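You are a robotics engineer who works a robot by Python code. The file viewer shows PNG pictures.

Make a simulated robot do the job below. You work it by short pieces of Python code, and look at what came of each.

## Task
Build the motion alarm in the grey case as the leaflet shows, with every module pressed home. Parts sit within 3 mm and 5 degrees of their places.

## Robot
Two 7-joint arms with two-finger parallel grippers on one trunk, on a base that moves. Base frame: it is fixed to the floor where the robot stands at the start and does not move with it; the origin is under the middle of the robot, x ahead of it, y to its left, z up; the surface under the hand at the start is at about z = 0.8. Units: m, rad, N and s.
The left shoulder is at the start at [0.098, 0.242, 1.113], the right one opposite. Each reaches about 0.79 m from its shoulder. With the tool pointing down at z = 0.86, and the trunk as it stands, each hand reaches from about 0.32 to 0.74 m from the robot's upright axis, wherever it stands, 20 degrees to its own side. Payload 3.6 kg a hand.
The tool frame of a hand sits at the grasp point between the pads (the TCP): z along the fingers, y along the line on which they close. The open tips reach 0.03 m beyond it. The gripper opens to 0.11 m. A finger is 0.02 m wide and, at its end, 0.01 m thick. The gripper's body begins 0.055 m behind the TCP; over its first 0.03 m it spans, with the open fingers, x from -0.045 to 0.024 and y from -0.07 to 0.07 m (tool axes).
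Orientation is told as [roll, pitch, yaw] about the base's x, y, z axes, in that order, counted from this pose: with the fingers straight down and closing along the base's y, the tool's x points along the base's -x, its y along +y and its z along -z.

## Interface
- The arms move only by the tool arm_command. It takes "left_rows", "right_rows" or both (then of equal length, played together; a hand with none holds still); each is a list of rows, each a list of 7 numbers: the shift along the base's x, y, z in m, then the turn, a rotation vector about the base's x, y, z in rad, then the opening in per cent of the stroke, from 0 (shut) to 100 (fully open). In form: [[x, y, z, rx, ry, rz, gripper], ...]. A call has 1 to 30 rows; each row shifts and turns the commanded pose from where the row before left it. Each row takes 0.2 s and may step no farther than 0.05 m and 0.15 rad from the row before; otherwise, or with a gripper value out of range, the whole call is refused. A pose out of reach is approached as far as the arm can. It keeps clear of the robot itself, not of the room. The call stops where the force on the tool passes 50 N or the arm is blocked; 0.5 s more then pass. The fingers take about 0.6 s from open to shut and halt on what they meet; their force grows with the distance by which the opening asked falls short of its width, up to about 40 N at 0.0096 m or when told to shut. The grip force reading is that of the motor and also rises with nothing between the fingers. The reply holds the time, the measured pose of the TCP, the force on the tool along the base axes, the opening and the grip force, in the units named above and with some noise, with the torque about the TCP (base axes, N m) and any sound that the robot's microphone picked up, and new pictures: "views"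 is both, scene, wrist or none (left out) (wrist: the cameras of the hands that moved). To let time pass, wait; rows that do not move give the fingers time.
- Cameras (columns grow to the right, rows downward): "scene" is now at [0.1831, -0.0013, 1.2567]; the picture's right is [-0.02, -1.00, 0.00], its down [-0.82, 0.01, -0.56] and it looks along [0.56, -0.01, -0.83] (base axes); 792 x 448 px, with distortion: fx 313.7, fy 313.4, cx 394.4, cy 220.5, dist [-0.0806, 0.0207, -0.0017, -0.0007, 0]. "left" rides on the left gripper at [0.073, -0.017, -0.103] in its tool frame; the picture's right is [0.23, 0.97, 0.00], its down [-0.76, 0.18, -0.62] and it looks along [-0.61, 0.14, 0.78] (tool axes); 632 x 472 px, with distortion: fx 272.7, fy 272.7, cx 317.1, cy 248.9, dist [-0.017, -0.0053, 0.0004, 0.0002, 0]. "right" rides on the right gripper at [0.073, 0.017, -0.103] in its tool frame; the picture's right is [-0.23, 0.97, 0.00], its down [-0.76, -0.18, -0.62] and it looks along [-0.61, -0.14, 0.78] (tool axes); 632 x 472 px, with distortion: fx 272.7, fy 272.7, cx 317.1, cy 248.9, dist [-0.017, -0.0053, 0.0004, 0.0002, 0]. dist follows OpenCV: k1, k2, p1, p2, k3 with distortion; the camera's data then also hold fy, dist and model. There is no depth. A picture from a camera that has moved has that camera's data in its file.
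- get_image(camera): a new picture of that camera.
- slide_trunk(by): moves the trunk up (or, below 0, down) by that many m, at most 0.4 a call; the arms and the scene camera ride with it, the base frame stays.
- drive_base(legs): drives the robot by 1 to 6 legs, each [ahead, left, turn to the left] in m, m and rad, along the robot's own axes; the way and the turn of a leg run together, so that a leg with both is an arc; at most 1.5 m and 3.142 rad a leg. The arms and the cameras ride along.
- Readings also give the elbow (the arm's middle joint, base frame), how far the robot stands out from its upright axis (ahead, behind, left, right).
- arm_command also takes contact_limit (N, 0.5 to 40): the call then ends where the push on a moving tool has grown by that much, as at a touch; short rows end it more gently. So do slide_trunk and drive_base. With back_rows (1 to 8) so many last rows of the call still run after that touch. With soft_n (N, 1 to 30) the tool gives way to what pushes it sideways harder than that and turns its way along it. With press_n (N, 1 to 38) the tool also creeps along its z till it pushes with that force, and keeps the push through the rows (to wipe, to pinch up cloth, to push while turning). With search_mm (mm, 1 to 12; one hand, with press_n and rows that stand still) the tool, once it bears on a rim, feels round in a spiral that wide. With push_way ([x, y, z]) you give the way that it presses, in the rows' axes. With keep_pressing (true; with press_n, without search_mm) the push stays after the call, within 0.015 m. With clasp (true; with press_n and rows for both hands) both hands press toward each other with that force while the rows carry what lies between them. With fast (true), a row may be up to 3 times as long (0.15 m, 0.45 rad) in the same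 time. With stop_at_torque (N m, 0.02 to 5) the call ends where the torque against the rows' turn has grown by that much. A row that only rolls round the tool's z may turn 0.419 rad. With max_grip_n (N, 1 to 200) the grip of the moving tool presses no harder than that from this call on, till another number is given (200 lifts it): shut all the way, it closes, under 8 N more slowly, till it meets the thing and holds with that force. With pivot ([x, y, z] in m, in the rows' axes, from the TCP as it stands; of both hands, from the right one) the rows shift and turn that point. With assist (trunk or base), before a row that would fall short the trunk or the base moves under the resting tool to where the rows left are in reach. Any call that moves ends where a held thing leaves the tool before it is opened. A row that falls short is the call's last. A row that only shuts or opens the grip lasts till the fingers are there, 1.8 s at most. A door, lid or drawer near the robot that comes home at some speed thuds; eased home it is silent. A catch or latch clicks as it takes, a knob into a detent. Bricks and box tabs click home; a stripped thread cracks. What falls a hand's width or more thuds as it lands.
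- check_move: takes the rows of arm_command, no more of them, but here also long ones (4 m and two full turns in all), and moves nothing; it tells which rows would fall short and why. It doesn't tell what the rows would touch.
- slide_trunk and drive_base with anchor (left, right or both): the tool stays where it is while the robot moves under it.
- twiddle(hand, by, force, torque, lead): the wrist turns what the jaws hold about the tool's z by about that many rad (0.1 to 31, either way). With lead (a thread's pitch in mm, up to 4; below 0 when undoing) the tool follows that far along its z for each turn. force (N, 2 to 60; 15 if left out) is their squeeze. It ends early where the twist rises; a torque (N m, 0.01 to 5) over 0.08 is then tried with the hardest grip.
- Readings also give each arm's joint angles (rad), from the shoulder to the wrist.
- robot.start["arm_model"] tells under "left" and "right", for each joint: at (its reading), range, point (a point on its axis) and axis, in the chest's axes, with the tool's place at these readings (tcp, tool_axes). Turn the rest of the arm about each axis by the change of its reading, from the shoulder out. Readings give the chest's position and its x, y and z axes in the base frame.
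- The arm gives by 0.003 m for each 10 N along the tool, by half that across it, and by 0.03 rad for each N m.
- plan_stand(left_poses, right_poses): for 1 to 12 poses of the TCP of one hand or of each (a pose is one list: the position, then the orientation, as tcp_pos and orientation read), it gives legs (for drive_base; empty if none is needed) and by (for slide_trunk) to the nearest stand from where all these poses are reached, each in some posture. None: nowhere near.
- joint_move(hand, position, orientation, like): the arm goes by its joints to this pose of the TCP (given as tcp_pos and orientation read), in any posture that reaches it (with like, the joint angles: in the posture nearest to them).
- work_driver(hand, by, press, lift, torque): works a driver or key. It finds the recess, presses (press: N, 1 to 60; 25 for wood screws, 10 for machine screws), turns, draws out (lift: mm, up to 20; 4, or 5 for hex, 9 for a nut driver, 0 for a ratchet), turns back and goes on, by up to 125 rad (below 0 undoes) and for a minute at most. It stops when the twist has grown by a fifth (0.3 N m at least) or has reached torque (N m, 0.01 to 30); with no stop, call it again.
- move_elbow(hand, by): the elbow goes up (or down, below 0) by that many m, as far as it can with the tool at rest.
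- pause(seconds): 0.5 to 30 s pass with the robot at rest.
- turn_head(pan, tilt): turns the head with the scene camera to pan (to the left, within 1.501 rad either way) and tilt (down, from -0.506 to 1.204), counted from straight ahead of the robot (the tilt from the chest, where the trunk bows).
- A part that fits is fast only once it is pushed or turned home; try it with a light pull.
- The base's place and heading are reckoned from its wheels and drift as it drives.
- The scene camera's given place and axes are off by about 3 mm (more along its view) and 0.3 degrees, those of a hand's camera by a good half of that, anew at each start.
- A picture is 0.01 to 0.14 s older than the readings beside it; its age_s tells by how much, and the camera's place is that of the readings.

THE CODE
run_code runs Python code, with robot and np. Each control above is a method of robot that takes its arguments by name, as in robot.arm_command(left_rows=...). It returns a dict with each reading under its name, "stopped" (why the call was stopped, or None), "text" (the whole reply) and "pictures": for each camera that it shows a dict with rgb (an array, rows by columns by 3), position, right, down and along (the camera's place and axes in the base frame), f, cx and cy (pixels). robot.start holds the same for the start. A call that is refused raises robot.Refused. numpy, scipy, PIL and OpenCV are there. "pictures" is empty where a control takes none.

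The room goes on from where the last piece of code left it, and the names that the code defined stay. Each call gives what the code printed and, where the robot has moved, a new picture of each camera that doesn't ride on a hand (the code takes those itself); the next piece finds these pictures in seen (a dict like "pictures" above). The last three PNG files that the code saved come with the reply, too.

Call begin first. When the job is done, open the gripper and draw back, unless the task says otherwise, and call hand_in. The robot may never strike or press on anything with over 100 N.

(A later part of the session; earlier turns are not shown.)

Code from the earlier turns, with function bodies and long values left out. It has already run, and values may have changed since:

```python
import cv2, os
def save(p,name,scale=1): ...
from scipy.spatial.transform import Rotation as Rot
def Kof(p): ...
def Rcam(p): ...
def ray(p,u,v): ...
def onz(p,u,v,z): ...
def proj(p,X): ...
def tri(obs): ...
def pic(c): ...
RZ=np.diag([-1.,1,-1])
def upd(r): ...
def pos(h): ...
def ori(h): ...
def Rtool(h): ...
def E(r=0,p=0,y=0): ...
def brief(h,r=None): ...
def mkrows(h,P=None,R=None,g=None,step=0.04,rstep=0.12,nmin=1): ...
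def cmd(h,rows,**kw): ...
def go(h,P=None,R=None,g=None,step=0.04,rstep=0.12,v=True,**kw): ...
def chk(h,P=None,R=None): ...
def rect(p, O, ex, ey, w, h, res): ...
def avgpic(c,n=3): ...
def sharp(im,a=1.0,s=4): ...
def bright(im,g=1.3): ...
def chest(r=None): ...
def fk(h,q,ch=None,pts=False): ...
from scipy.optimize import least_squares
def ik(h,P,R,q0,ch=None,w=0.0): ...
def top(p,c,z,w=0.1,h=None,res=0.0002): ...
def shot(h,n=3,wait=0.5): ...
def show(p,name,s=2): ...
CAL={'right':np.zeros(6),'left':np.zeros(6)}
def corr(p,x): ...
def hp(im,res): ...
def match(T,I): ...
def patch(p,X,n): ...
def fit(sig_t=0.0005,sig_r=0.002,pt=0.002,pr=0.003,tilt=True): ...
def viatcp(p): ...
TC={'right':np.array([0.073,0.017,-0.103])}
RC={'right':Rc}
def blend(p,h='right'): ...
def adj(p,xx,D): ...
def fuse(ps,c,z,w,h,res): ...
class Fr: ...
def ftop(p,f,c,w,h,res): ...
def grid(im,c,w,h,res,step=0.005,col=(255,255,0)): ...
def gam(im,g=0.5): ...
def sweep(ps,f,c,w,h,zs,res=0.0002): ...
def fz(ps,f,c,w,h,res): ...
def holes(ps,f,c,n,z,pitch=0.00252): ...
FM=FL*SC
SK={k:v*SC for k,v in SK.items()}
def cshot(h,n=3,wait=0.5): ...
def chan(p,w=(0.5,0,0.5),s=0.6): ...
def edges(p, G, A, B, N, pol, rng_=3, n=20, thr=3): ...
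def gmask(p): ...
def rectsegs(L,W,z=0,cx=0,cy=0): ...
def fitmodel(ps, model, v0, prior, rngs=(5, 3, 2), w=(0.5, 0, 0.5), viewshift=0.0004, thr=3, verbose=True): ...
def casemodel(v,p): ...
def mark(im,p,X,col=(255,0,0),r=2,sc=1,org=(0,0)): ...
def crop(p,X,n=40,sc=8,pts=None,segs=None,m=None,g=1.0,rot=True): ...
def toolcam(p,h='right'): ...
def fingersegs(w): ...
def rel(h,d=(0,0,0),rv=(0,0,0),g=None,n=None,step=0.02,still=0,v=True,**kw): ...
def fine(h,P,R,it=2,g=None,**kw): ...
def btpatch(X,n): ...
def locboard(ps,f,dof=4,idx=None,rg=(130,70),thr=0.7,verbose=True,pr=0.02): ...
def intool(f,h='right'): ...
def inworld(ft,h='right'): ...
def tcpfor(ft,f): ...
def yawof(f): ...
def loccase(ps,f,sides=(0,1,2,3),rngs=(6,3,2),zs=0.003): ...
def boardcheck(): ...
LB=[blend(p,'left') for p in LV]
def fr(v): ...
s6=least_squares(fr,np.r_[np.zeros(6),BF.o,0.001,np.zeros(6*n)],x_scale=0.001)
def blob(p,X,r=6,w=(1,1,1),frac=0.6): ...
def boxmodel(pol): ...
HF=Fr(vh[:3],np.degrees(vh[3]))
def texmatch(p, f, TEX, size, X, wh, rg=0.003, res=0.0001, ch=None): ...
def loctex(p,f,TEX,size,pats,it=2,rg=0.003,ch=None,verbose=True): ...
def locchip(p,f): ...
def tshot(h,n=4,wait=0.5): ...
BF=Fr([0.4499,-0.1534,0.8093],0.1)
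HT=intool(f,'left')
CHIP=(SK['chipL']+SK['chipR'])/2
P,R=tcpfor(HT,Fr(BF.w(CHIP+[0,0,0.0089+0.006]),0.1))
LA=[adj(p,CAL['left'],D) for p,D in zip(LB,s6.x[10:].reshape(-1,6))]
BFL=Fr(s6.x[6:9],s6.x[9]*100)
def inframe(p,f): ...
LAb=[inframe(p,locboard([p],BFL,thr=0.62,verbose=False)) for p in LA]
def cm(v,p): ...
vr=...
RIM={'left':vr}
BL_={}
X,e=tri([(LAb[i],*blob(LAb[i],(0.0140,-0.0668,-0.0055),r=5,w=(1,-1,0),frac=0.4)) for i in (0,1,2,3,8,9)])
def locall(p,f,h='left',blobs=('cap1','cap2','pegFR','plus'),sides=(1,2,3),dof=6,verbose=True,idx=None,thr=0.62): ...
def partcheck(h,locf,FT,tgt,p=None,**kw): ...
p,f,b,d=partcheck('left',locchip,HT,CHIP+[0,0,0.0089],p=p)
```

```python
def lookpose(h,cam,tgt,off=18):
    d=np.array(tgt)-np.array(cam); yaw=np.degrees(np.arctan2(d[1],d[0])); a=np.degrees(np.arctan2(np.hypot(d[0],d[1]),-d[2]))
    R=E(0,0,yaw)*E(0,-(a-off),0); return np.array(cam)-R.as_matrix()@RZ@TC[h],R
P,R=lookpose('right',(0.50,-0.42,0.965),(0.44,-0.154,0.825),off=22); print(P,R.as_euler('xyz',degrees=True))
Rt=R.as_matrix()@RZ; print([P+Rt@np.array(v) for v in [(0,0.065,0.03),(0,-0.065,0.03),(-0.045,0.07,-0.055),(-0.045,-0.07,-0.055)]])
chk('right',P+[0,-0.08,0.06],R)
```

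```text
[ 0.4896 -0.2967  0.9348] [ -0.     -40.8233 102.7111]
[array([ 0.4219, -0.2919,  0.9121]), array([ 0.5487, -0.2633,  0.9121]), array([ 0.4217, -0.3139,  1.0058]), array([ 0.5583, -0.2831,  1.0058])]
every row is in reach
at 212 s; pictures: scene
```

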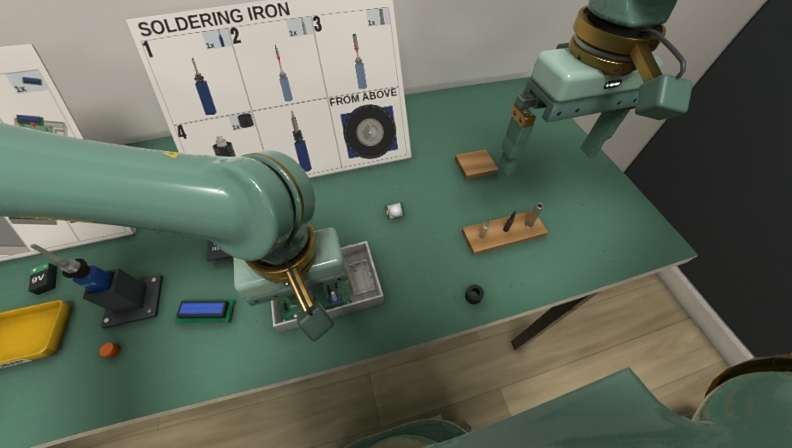

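```python
P,R=lookpose('right',(0.495,-0.40,0.945),(0.44,-0.154,0.825),off=22); VIEWR=(P,R)
go('right',P+[0,-0.09,0.08],R,v=False); go('right',P,R,step=0.025)
q=tshot('right'); show(q,'b.png'); save(crop(q,BF.w([-0.005,0,0.01]),130,9,m=100,g=0.7),'a.png')
```

```text
right t 217.1 pos [ 0.4843 -0.2756  0.9199] rpy [  0.3 -42.8 102.4] F [0.3, 0.3, 0.2] T [-0.01, -0.01, 0.0] w 0.1098 gf 0.0 stop None
    ["right joints allow a turn about the tool's z of: [4.189, -3.491]"]
at 218 s; pictures: scene, b.png, a.png
```

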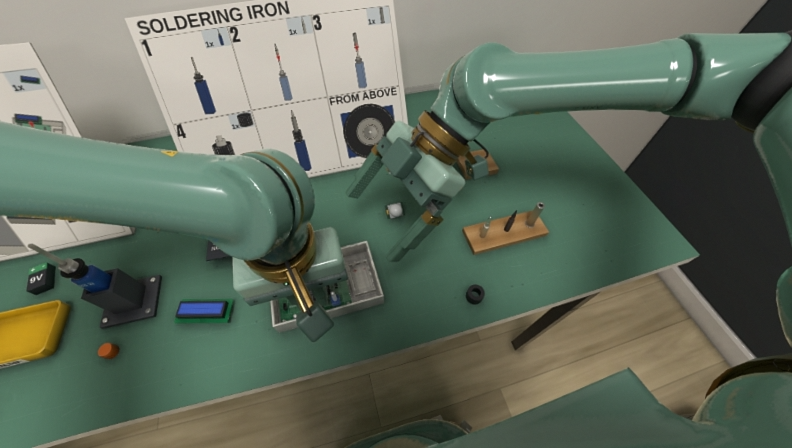

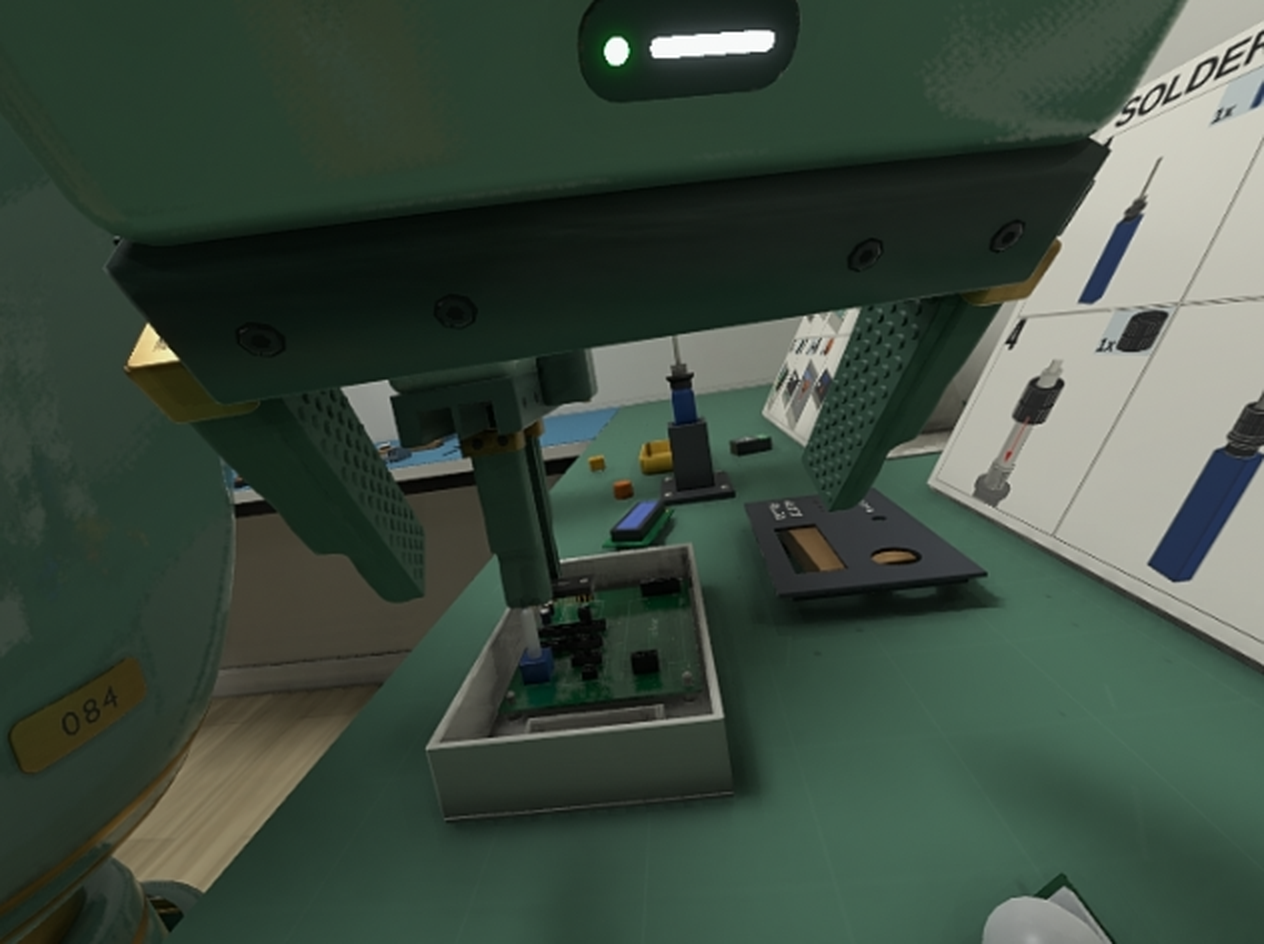

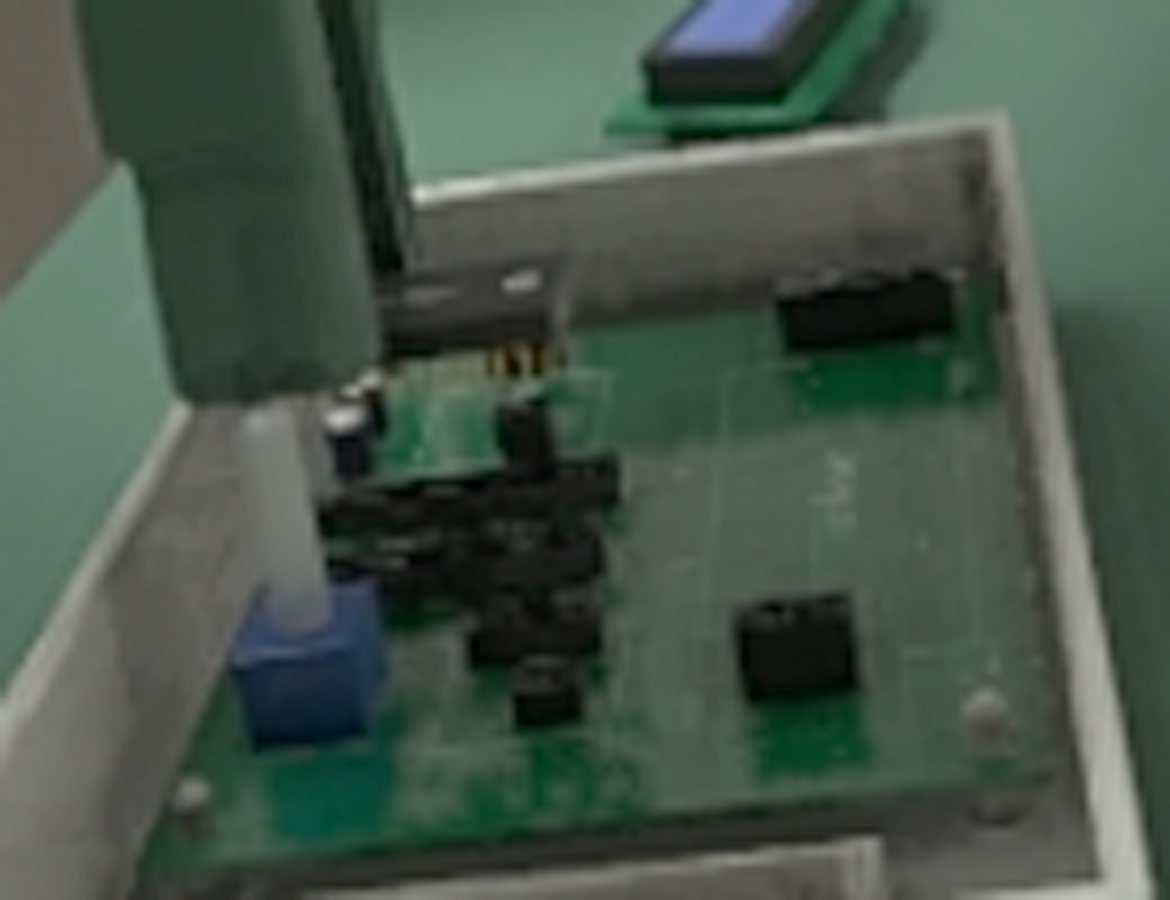

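```python
RIM['right']=RIM['left']
def sideframe(q,h='right'): 
    b=locall(q,BF,h,blobs=(),sides=(0,1,2,3),idx=[],verbose=True); return inframe(q,b)
def chipcheck():
    p,f,b,d=partcheck('left',locchip,HT,CHIP+[0,0,0.0089],blobs=('pegFR','plus'))
    q=tshot('right',wait=0); qb=sideframe(q); pb=inframe(p,b); X0=b.l(f.w([0.0138,-0.0002,0]))
    X,e=tri([(pb,*proj(pb,X0)[0]),(qb,*blob(qb,X0,r=3))]); print('dot tri',X*1000,'mono',X0*1000,e)
    return p,f,b,d,qb,X-X0
p,f,b,d,qb,dd=chipcheck()
pts=[SK[k]+[(i-(n-1)/2)*0.00254,0,0] for k,n in [('chipL',14),('chipR',14),('relL',5),('relR',2),('dispL',8),('dispR',4),('senL',3),('senR',2)] for i in range(n)]
HOLES=np.array(pts)
save(crop(qb,[-0.005,0,0.01],100,12,m=80,g=0.6,pts=np.vstack([HOLES,b.l(f.w([0.0138,-0.0002,0]))])),'a.png')
```

```text
tex Fr([ 0.4287 -0.1548  0.8387], rpy [ 0.06 -0.17  0.28]) [0.98, 0.97, 0.96] scale 1.01
board Fr([ 0.4504 -0.1542  0.8083], rpy [ 0.14 -0.02 -0.17]) {1: 0.1, 4: 0.2, 5: 0.4, 16: 0.5, 17: 0.1, 'pegFR': 0.6, 'plus': 0.1} edges [20, 20, 14] 0.03
part minus target mm [-1.0361  0.1511 17.703 ] rpy [-0.08 -0.15  0.45]
board Fr([ 0.4493 -0.1543  0.809 ], rpy [0.08 0.05 0.09]) {} edges [20, 20, 13, 18] 0.02
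dot tri [-7.6048 -0.6075 30.0757] mono [-7.8767 -0.6559 30.4692] [0.0, 0.0]
at 218 s; pictures: scene, a.png
```

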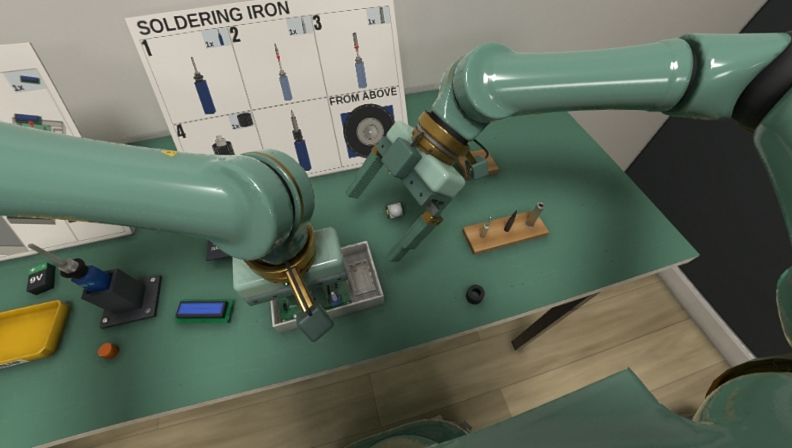

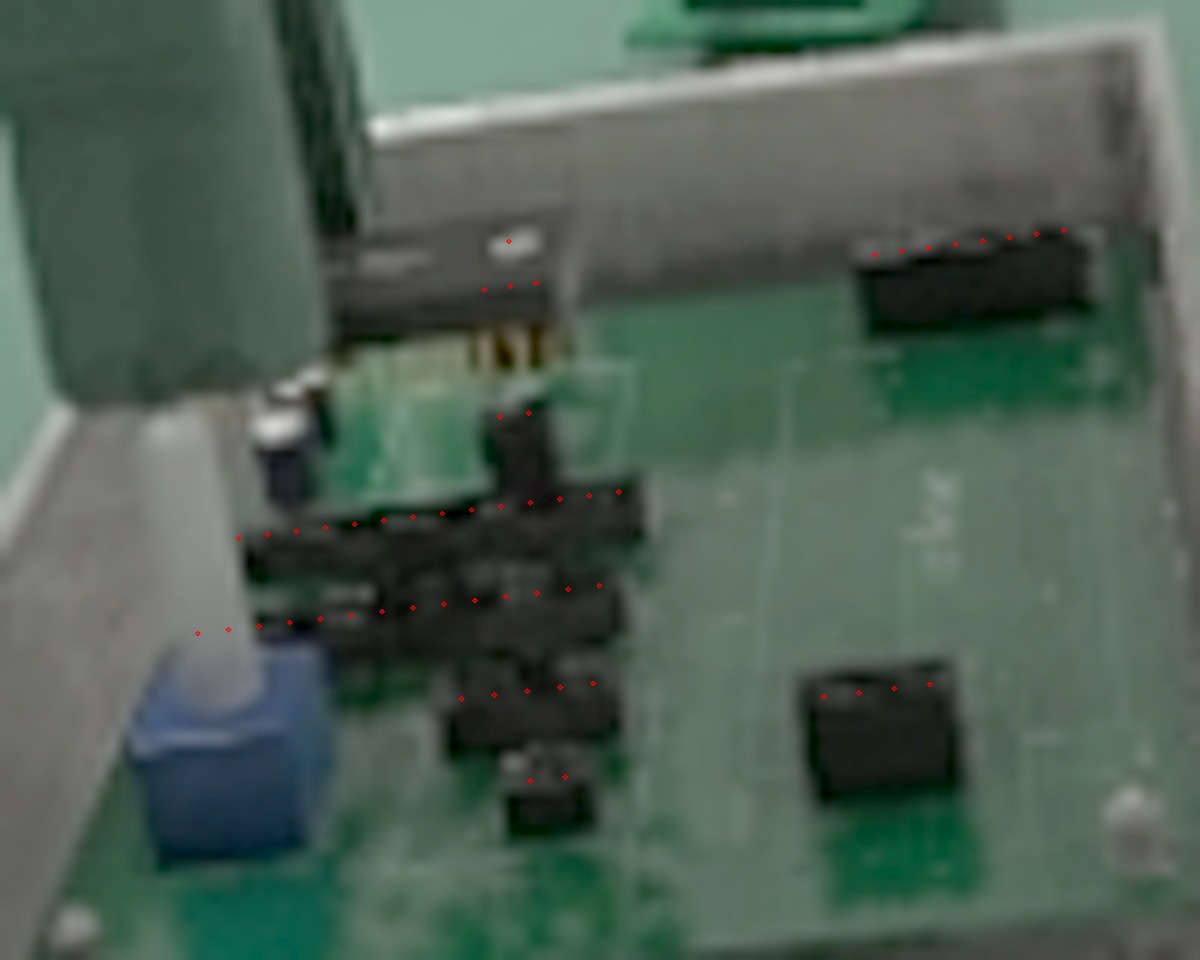

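```python
rel('left',(0.0008,-0.0001,-0.0153),rv=(0,0,-0.007),n=5,still=2,contact_limit=3)
p,f,b,d,qb,dd=chipcheck()
save(crop(qb,[-0.005,0,0.01],100,12,m=80,g=0.6,pts=np.vstack([HOLES,b.l(f.w([0.0138,-0.0002,0]))])),'a.png')
```

```text
left t 219.6 pos [ 0.4201 -0.1555  0.8519] rpy [ 0.3 -0.1  0.3] F [0.2, -0.1, 0.2] T [-0.01, 0.01, 0.01] w 0.0152 gf 19.3 stop None
    ["left joints allow a turn about the tool's z of: [5.76, -0.873]"]
tex Fr([ 0.4299 -0.1551  0.8248], rpy [ 0.   -0.17 -0.1 ]) [0.99, 0.98, 0.96] scale 1.0086
board Fr([ 0.4503 -0.1551  0.8092], rpy [ 0.07 -0.07  0.01]) {1: 0.2, 3: 0.2, 4: 0.7, 5: 0.6, 16: 0.5, 17: 0.4, 'pegFR': 0.3, 'plus': 0.1} edges [17, 20, 14] 0.02
part minus target mm [0.2581 0.7255 2.8576] rpy [-0.07 -0.1  -0.11]
board Fr([ 0.4493 -0.1543  0.8091], rpy [0.09 0.06 0.08]) {} edges [20, 20, 13, 17] 0.03
dot tri [-6.1414 -0.1049 15.1653] mono [-6.584  -0.2153 15.6121] [0.0001, 0.0001]
at 220 s; pictures: scene, a.png
```

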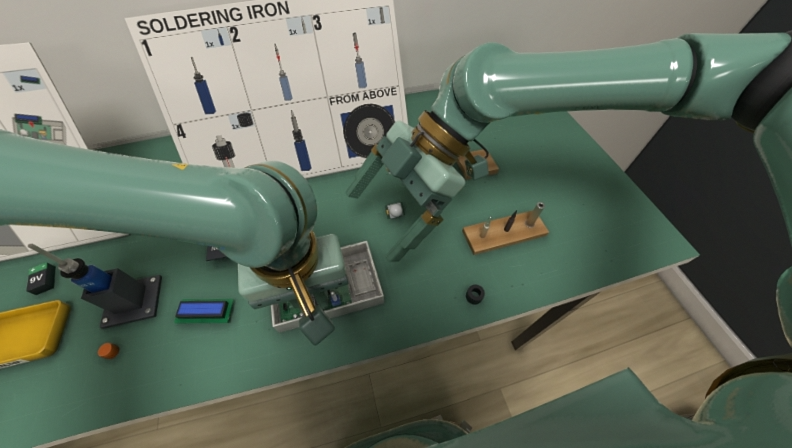

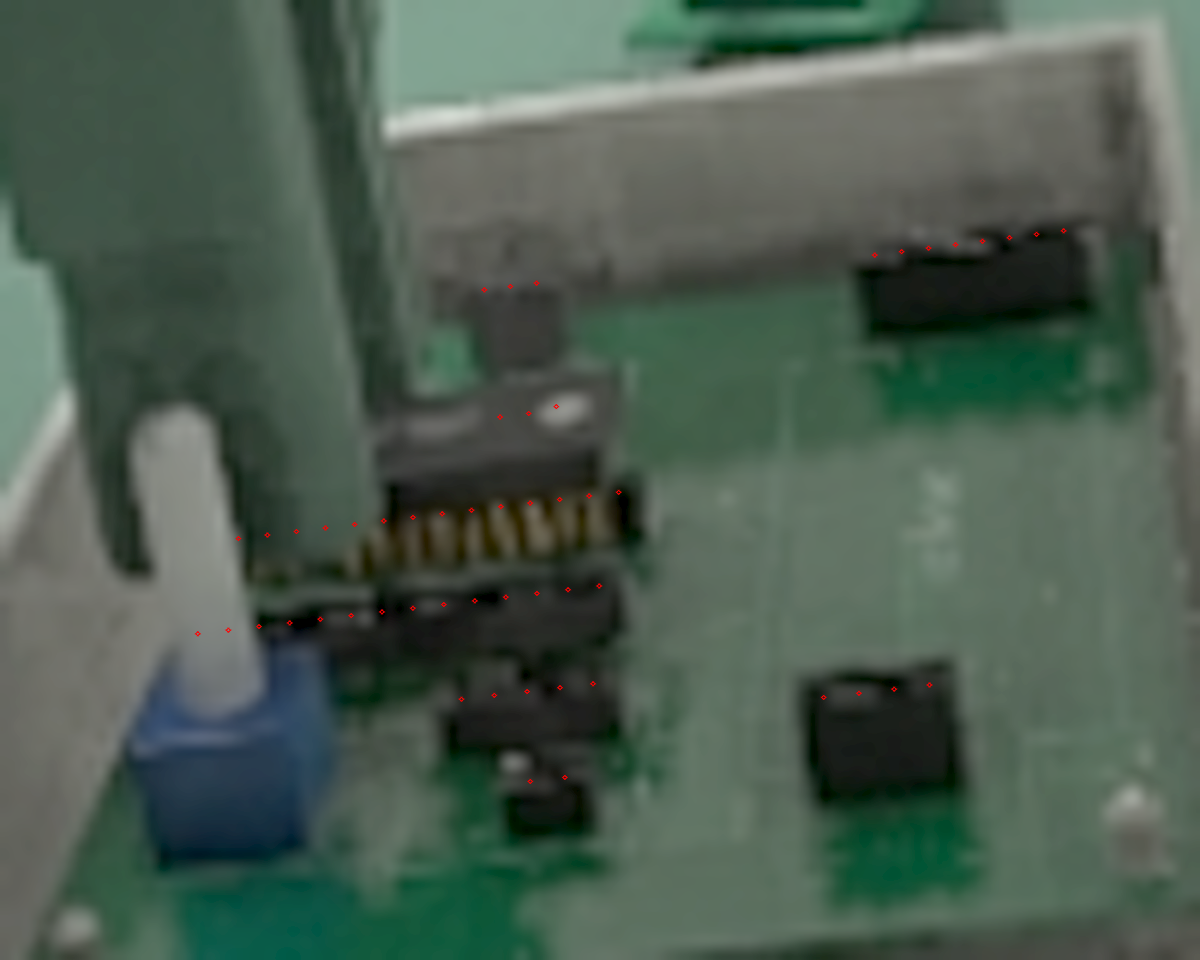

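```python
rel('left',(-0.0005,-0.0008,-0.0015),n=2,still=2)
p,f,b,d,qb,dd=chipcheck()
e=d+dd*0.6
if np.hypot(e[0],e[1])<0.0005:
    rel('left',(-e[0],-e[1],-0.007),n=14,contact_limit=5)
    p,f,b,d,qb,dd=chipcheck(); brief('left')
save(crop(qb,[-0.005,0,0.01],100,12,m=80,g=0.6),'a.png')
```

```text
left t 221.0 pos [ 0.4199 -0.1565  0.85  ] rpy [ 0.3 -0.1  0.3] F [-0.4, 0.5, 1.1] T [0.01, -0.03, -0.01] w 0.0152 gf 19.9 stop None
    ["left joints allow a turn about the tool's z of: [5.76, -0.873]"]
tex Fr([ 0.4297 -0.156   0.8229], rpy [ 0.   -0.17 -0.11]) [0.99, 0.98, 0.96] scale 1.0074
board Fr([ 0.4505 -0.1542  0.8088], rpy [ 0.07 -0.1  -0.02]) {0: 1.3, 1: 0.2, 2: 0.3, 5: 0.4, 8: 0.3, 17: 0.1, 'pegFR': 0.4, 'plus': 0.3} edges [17, 20, 15] 0.03
part minus target mm [-0.1644 -1.083   1.3647] rpy [-0.07 -0.07 -0.09]
board Fr([ 0.4493 -0.1543  0.8091], rpy [0.08 0.05 0.09]) {} edges [20, 20, 13, 18] 0.02
dot tri [-6.6032 -1.9299 13.6456] mono [-7.0064 -2.02   14.1125] [0.0001, 0.0001]
at 222 s; pictures: scene, a.png
```

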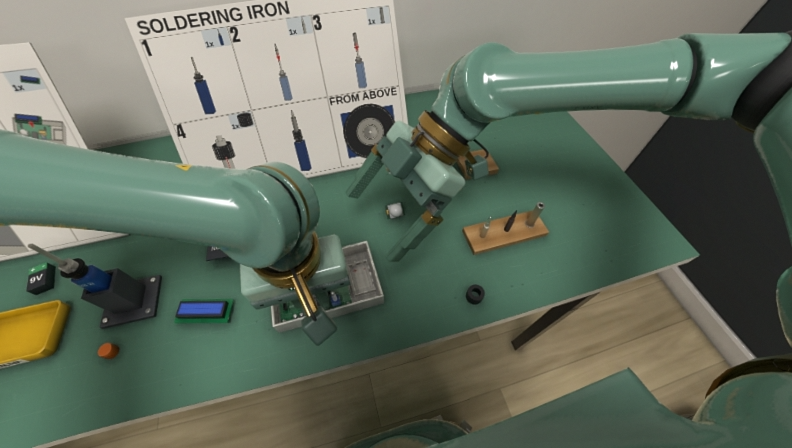

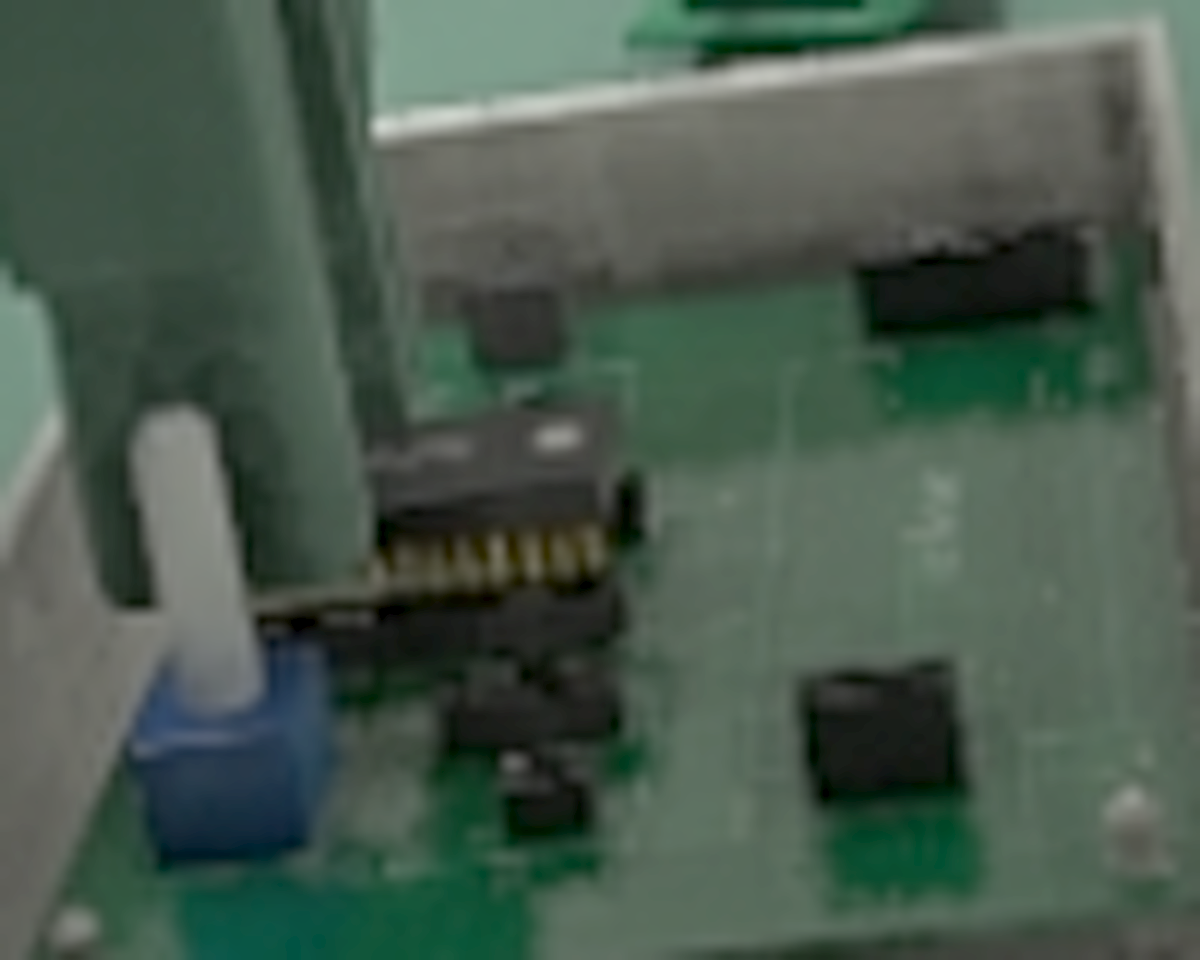

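```python
rel('left',(0.0,0.0006,0),n=1,still=2)
p,f,b,d,qb,dd=chipcheck()
e=d+dd*0.6
if np.hypot(e[0],e[1])<0.0007:
    rel('left',(-e[0]/2,-e[1]/2,-0.007),n=14,contact_limit=5)
    p,f,b,d,qb,dd=chipcheck(); brief('left')
save(crop(qb,[-0.005,0,0.01],100,12,m=80,g=0.6),'a.png')
```

```text
left t 222.2 pos [ 0.4193 -0.1541  0.8504] rpy [ 0.3 -0.1  0.3] F [-0.8, -0.6, 0.5] T [0.03, 0.01, 0.04] w 0.0152 gf 19.1 stop None
    ["left joints allow a turn about the tool's z of: [5.76, -0.873]"]
tex Fr([ 0.4291 -0.1538  0.8232], rpy [ 0.   -0.17 -0.1 ]) [0.99, 0.98, 0.96] scale 1.0075
board Fr([ 0.45   -0.1533  0.8096], rpy [ 0.13 -0.1  -0.02]) {1: 0.3, 5: 0.6, 8: 0.4, 16: 0.7, 17: 0.4, 'pegFR': 0.5, 'plus': 0.1} edges [16, 20, 14] 0.04
part minus target mm [-0.3058  0.1701  0.8491] rpy [-0.13 -0.07 -0.09]
board Fr([ 0.4496 -0.1542  0.8091], rpy [0.11 0.   0.02]) {} edges [20, 20, 13, 18] 0.02
dot tri [-6.7429 -0.6831 13.0906] mono [-7.1478 -0.7656 13.5976] [0.0, 0.0]
left t 226.1 pos [ 0.4187 -0.1553  0.8457] rpy [ 0.3 -0.1  0.3] F [0.4, 0.8, 1.7] T [-0.01, 0.01, 0.02] w 0.0152 gf 18.9 stop stopped in row 14 (left hand): the force on the tool changed by as much as was asked; the commanded pose now lies on the row's line, as far along as the tool got
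    ["left joints allow a turn about the tool's z of: [5.76, -0.873]", 'heard: snap', "stopped in row 14 (left hand): the force on the tool changed by as much as was asked; the commanded pose now lies on the row's line, as far along as the tool got"]
tex Fr([ 0.429  -0.1553  0.8179], rpy [-0.11 -0.17 -0.3 ]) [0.99, 0.98, 0.96] scale 1.0011
board Fr([ 0.4504 -0.1551  0.8084], rpy [-0.21  0.06 -0.02]) {1: 0.8, 7: 0.9, 8: 1.0, 17: 1.7, 'pegFR': 0.5, 'plus': 0.2} edges [16, 20, 14] 0.02
part minus target mm [-0.7643  0.4946 -3.2471] rpy [ 0.1  -0.23 -0.28]
board Fr([ 0.4496 -0.1543  0.809 ], rpy [0.1  0.   0.02]) {} edges [20, 20, 13, 18] 0.02
dot tri [-7.3326 -0.4442  9.1229] mono [-7.6072 -0.4865  9.5389] [0.0, 0.0]
left t 226.6 pos [ 0.4192 -0.1556  0.8451] rpy [ 0.2 -0.1  0.3] F [0.2, -0.7, 0.9] T [-0.01, -0.01, -0.03] w 0.0152 gf 18.9 stop None
at 227 s; pictures: scene, a.png
```

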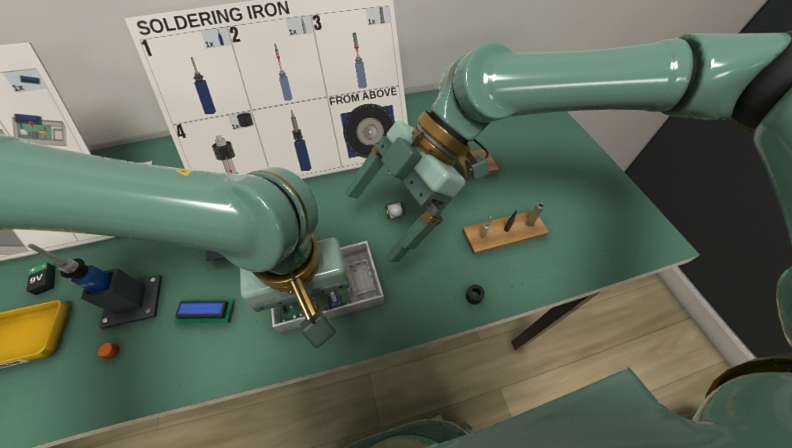

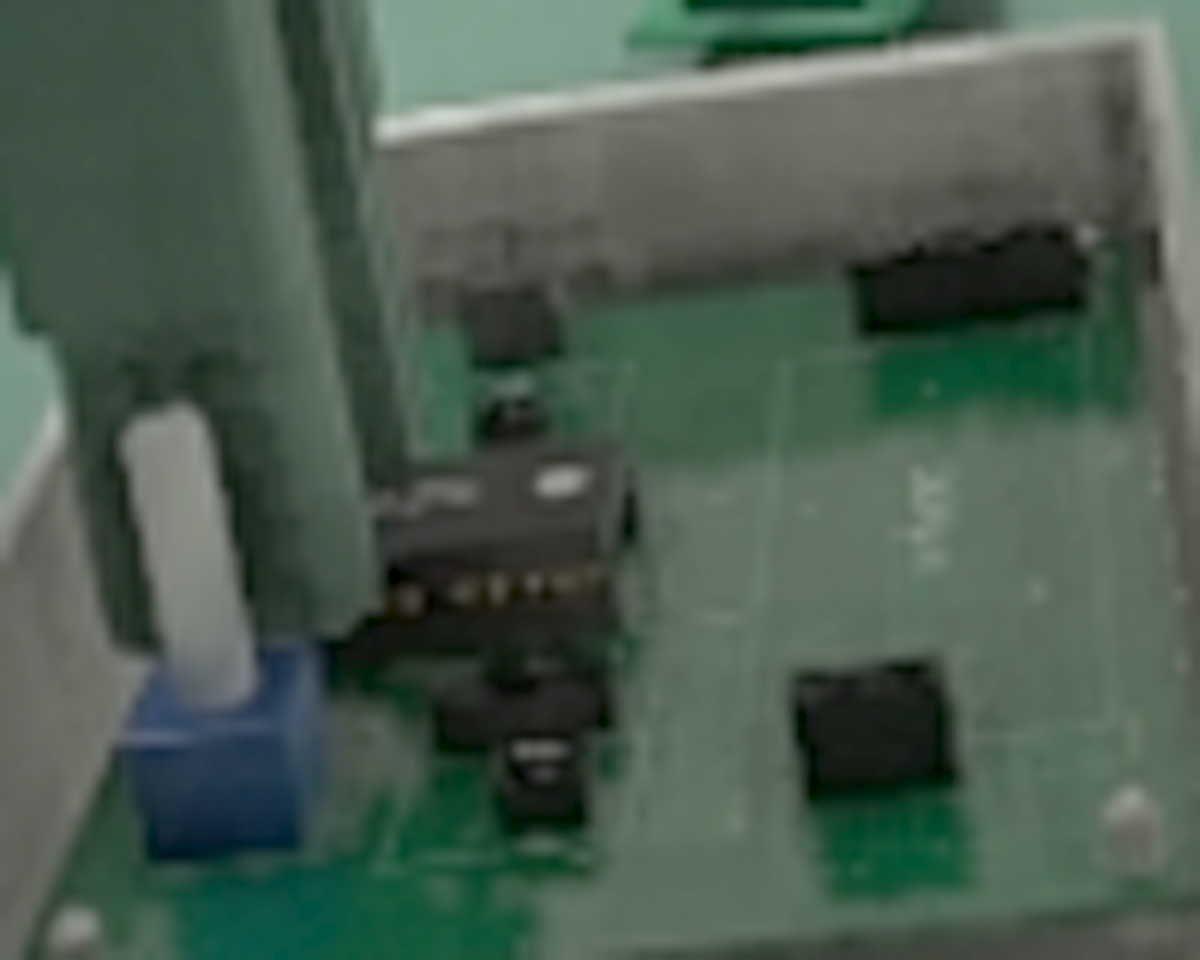

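```python
rel('left',g=17.5,still=2)
rel('left',(0,0,0.012),n=3,v=False)
rel('left',(0.0100,0.0,0),g=0,n=2,still=2,max_grip_n=10)
rel('left',(0,0,-0.012),n=12,contact_limit=4)
rel('left',n=8,press_n=20)
q=tshot('right',wait=0); qb=sideframe(q); im1=crop(qb,[-0.005,0,0.01],100,8,m=80,g=0.6)
rel('left',(0,0,0.03),n=5)
q=tshot('right'); qb=sideframe(q); im2=crop(qb,[-0.005,0,0.01],100,8,m=80,g=0.6)
save(np.hstack([im1,im2]),'a.png')
```

```text
left t 227.5 pos [ 0.4197 -0.1555  0.8451] rpy [0.3 0.  0.3] F [-0.6, 0.5, 1.6] T [0.03, 0.01, 0.05] w 0.0193 gf 0.1 stop None
    ["left joints allow a turn about the tool's z of: [5.76, -0.873]"]
left t 229.7 pos [ 0.4284 -0.1545  0.857 ] rpy [0.3 0.3 0.1] F [0.5, 0.6, -0.1] T [0.0, -0.01, 0.04] w 0.0 gf 24.6 stop None
    ["left joints allow a turn about the tool's z of: [5.76, -0.873]"]
left t 232.6 pos [ 0.4296 -0.1556  0.8476] rpy [0.3 0.2 0.1] F [-0.4, -1.0, 1.7] T [-0.06, 0.02, -0.01] w 0.0 gf 25.9 stop stopped in row 12 (left hand): the force on the tool changed by as much as was asked; the commanded pose now lies on the row's line, as far along as the tool got
    ["left joints allow a turn about the tool's z of: [5.76, -0.873]", "stopped in row 12 (left hand): the force on the tool changed by as much as was asked; the commanded pose now lies on the row's line, as far along as the tool got"]
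left t 234.3 pos [ 0.4297 -0.1558  0.8473] rpy [0.3 0.1 0.1] F [-1.2, 2.3, 19.8] T [0.07, -0.01, 0.04] w 0.0 gf 25.4 stop None
    ["left joints allow a turn about the tool's z of: [5.76, -0.873]"]
board Fr([ 0.4512 -0.157   0.8088], rpy [ 0.12 -0.03  0.11]) {} edges [20, 20, 18, 15] 0.02
left t 235.6 pos [ 0.4277 -0.156   0.8699] rpy [0.3 0.1 0.1] F [-0.3, 0.7, -0.2] T [0.02, 0.01, 0.0] w 0.0 gf 25.5 stop None
    ["left joints allow a turn about the tool's z of: [5.76, -0.873]"]
board Fr([ 0.4508 -0.157   0.809 ], rpy [ 0.12 -0.02  0.01]) {} edges [17, 20, 19, 16] 0.02
at 236 s; pictures: scene, a.png
```

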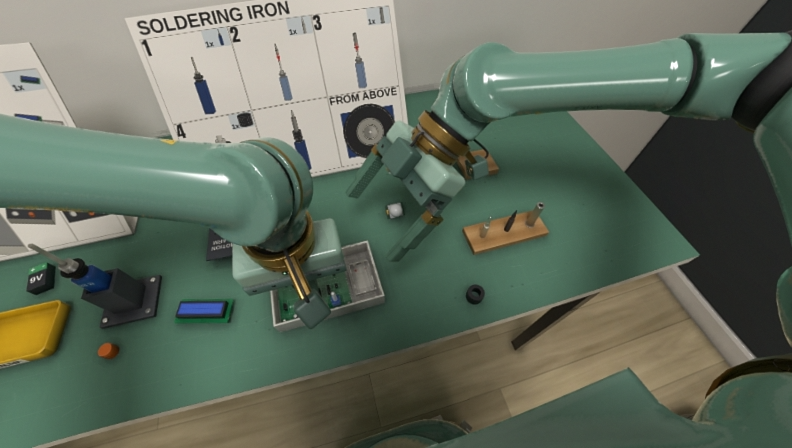

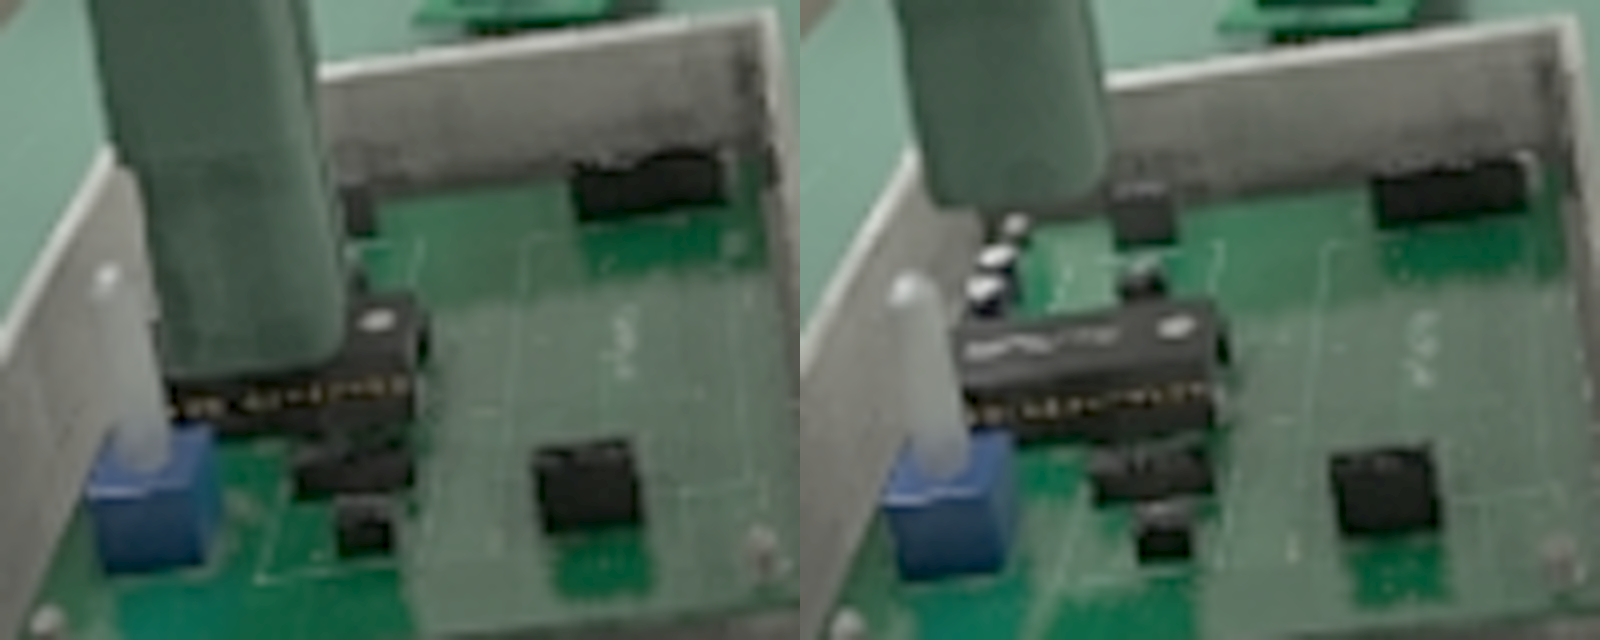

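```python
BF=Fr([0.4505,-0.1565,0.8092],0.05)
go('left',(0.41,-0.13,1.02),E(),g=50,v=False)
go('left',(0.39,0.28,1.02),E(0,0,-30),v=False)
YV=[]
rc=np.array([0.392,0.288,0])
for yaw,off,z in [(-10,0.02,0.88),(-79,0.015,0.875),(-150,0.015,0.875),(-80,-0.01,0.87)]:
    go('left',rc+E(0,0,yaw).apply([off,0,0])+[0,0,z],E(0,0,yaw),rstep=0.14); YV.append(cshot('left'))
save(np.hstack([grid(top(p,rc,0.819,0.04,0.04,0.0001),rc,0.04,0.04,0.0001) for p in YV]),'a.png')
save(np.hstack([crop(p,rc+[0,0,0.812],56,7) for p in YV]),'b.png')
```

```text
left t 241.3 pos [0.4086 0.2822 0.8808] rpy [  0.2   0.2 -10.5] F [0.2, -0.5, 0.2] T [0.02, 0.01, -0.01] w 0.055 gf 0.1 stop None
    ["left joints allow a turn about the tool's z of: [3.84, -2.269]"]
left t 244.0 pos [0.3977 0.2737 0.872 ] rpy [ -0.1  -0.1 -79.2] F [0.5, 0.0, -0.2] T [0.01, -0.02, 0.03] w 0.055 gf 0.1 stop None
    ["left joints allow a turn about the tool's z of: [2.618, -3.316]"]
left t 246.7 pos [0.378  0.282  0.8749] rpy [   0.4    0.1 -150. ] F [-0.7, -1.2, 0.2] T [0.02, 0.03, 0.0] w 0.055 gf 0.0 stop None
    ["left joints allow a turn about the tool's z of: [1.571, -4.712]"]
left t 249.3 pos [0.3891 0.2973 0.8711] rpy [ -0.1   0.  -80. ] F [-0.4, -0.1, 1.0] T [0.02, 0.02, -0.04] w 0.055 gf 0.1 stop None
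    ["left joints allow a turn about the tool's z of: [2.793, -3.491]"]
at 250 s; pictures: scene, a.png, b.png
```

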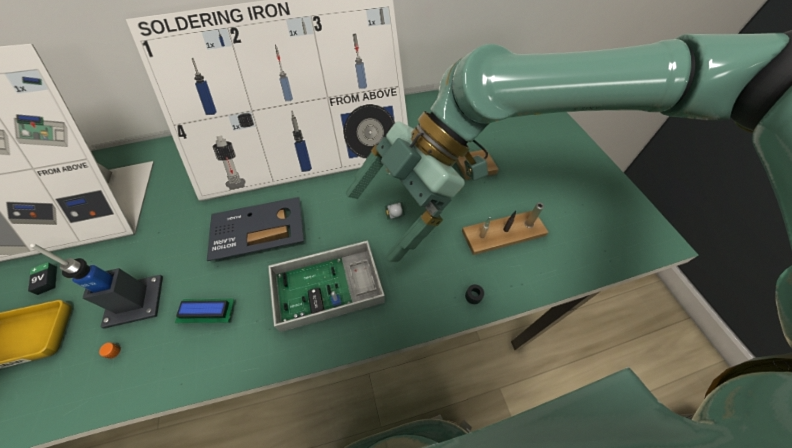

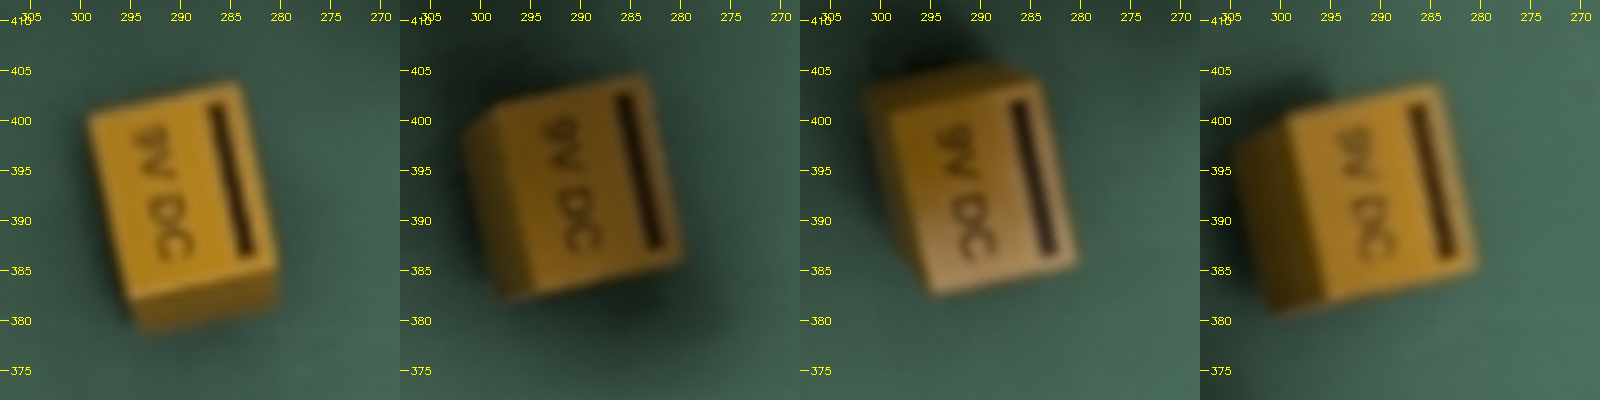

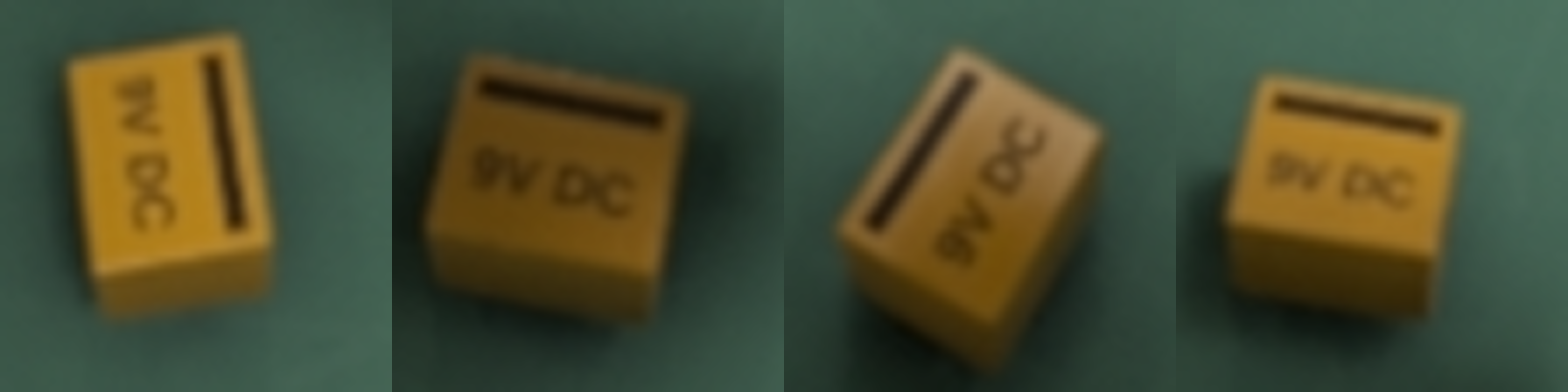

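```python
vy,YA=fitmodel(YV,boxmodel(1),[0.3932,0.2897,0.819,np.radians(-78),0.0153,0.019],[.003,.003,.002,.05,.002,.002],rngs=(3,2,2),w=(1,-1,0),thr=2)
YF=Fr(vy[:3],np.degrees(vy[3])); print(YF)
c_=(0,0,0)
save(np.hstack([grid(ftop(p,YF,c_,0.03,0.03,0.00008),c_,0.03,0.03,0.00008) for p in YA]),'b.png')
YTEX=np.mean([ftop(p,YF,(0,0,0),0.03,0.03,0.0001) for p in YA],0).astype(np.uint8)
YP=[((0.0035,0.004),(0.008,0.006)),((0.0035,-0.004),(0.008,0.006)),((-0.0015,0),(0.014,0.007))]
def locrel(p,f): return loctex(p,f,YTEX,(0.03,0.03),YP,ch=lambda a: (lambda g: g-cv2.GaussianBlur(g,(0,0),15))(np.log(a[...,0].astype(np.float32)+5)))
GY=np.array([0.0,0,0.03-0.008]); R=E(0,0,yawof(YF))
go('left',YF.w(GY)+[0,0,0.025],R,g=26,v=False); fine('left',YF.w(GY)+[0,0,0.002],R,step=0.008)
p=tshot('left'); f=locrel(p,YF); print(f.l(pos('left'))*1000); save(crop(p,f.o,160,6,m=130,g=0.7),'a.png')
```

```text
fit [ 0.3932  0.2896  0.819  -1.359   0.016   0.0193] n 180 med 0.041 shifts [0.0003 0.0002 0.0002]
Fr([0.3932 0.2896 0.819 ], rpy [  0.     0.   -77.86])
left t 254.1 pos [0.3946 0.2896 0.8433] rpy [ -0.3   0.1 -77.8] F [0.3, -0.5, 0.4] T [0.0, -0.02, -0.03] w 0.0286 gf 0.0 stop None
    ["left joints allow a turn about the tool's z of: [2.443, -3.491]"]
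tex Fr([0.395  0.2886 0.819 ], rpy [  0.     0.   -77.94]) [0.96, 0.96, 0.93] scale 1.0315
[-1.0473 -0.3217 24.3171]
at 255 s; pictures: scene, b.png, a.png
```

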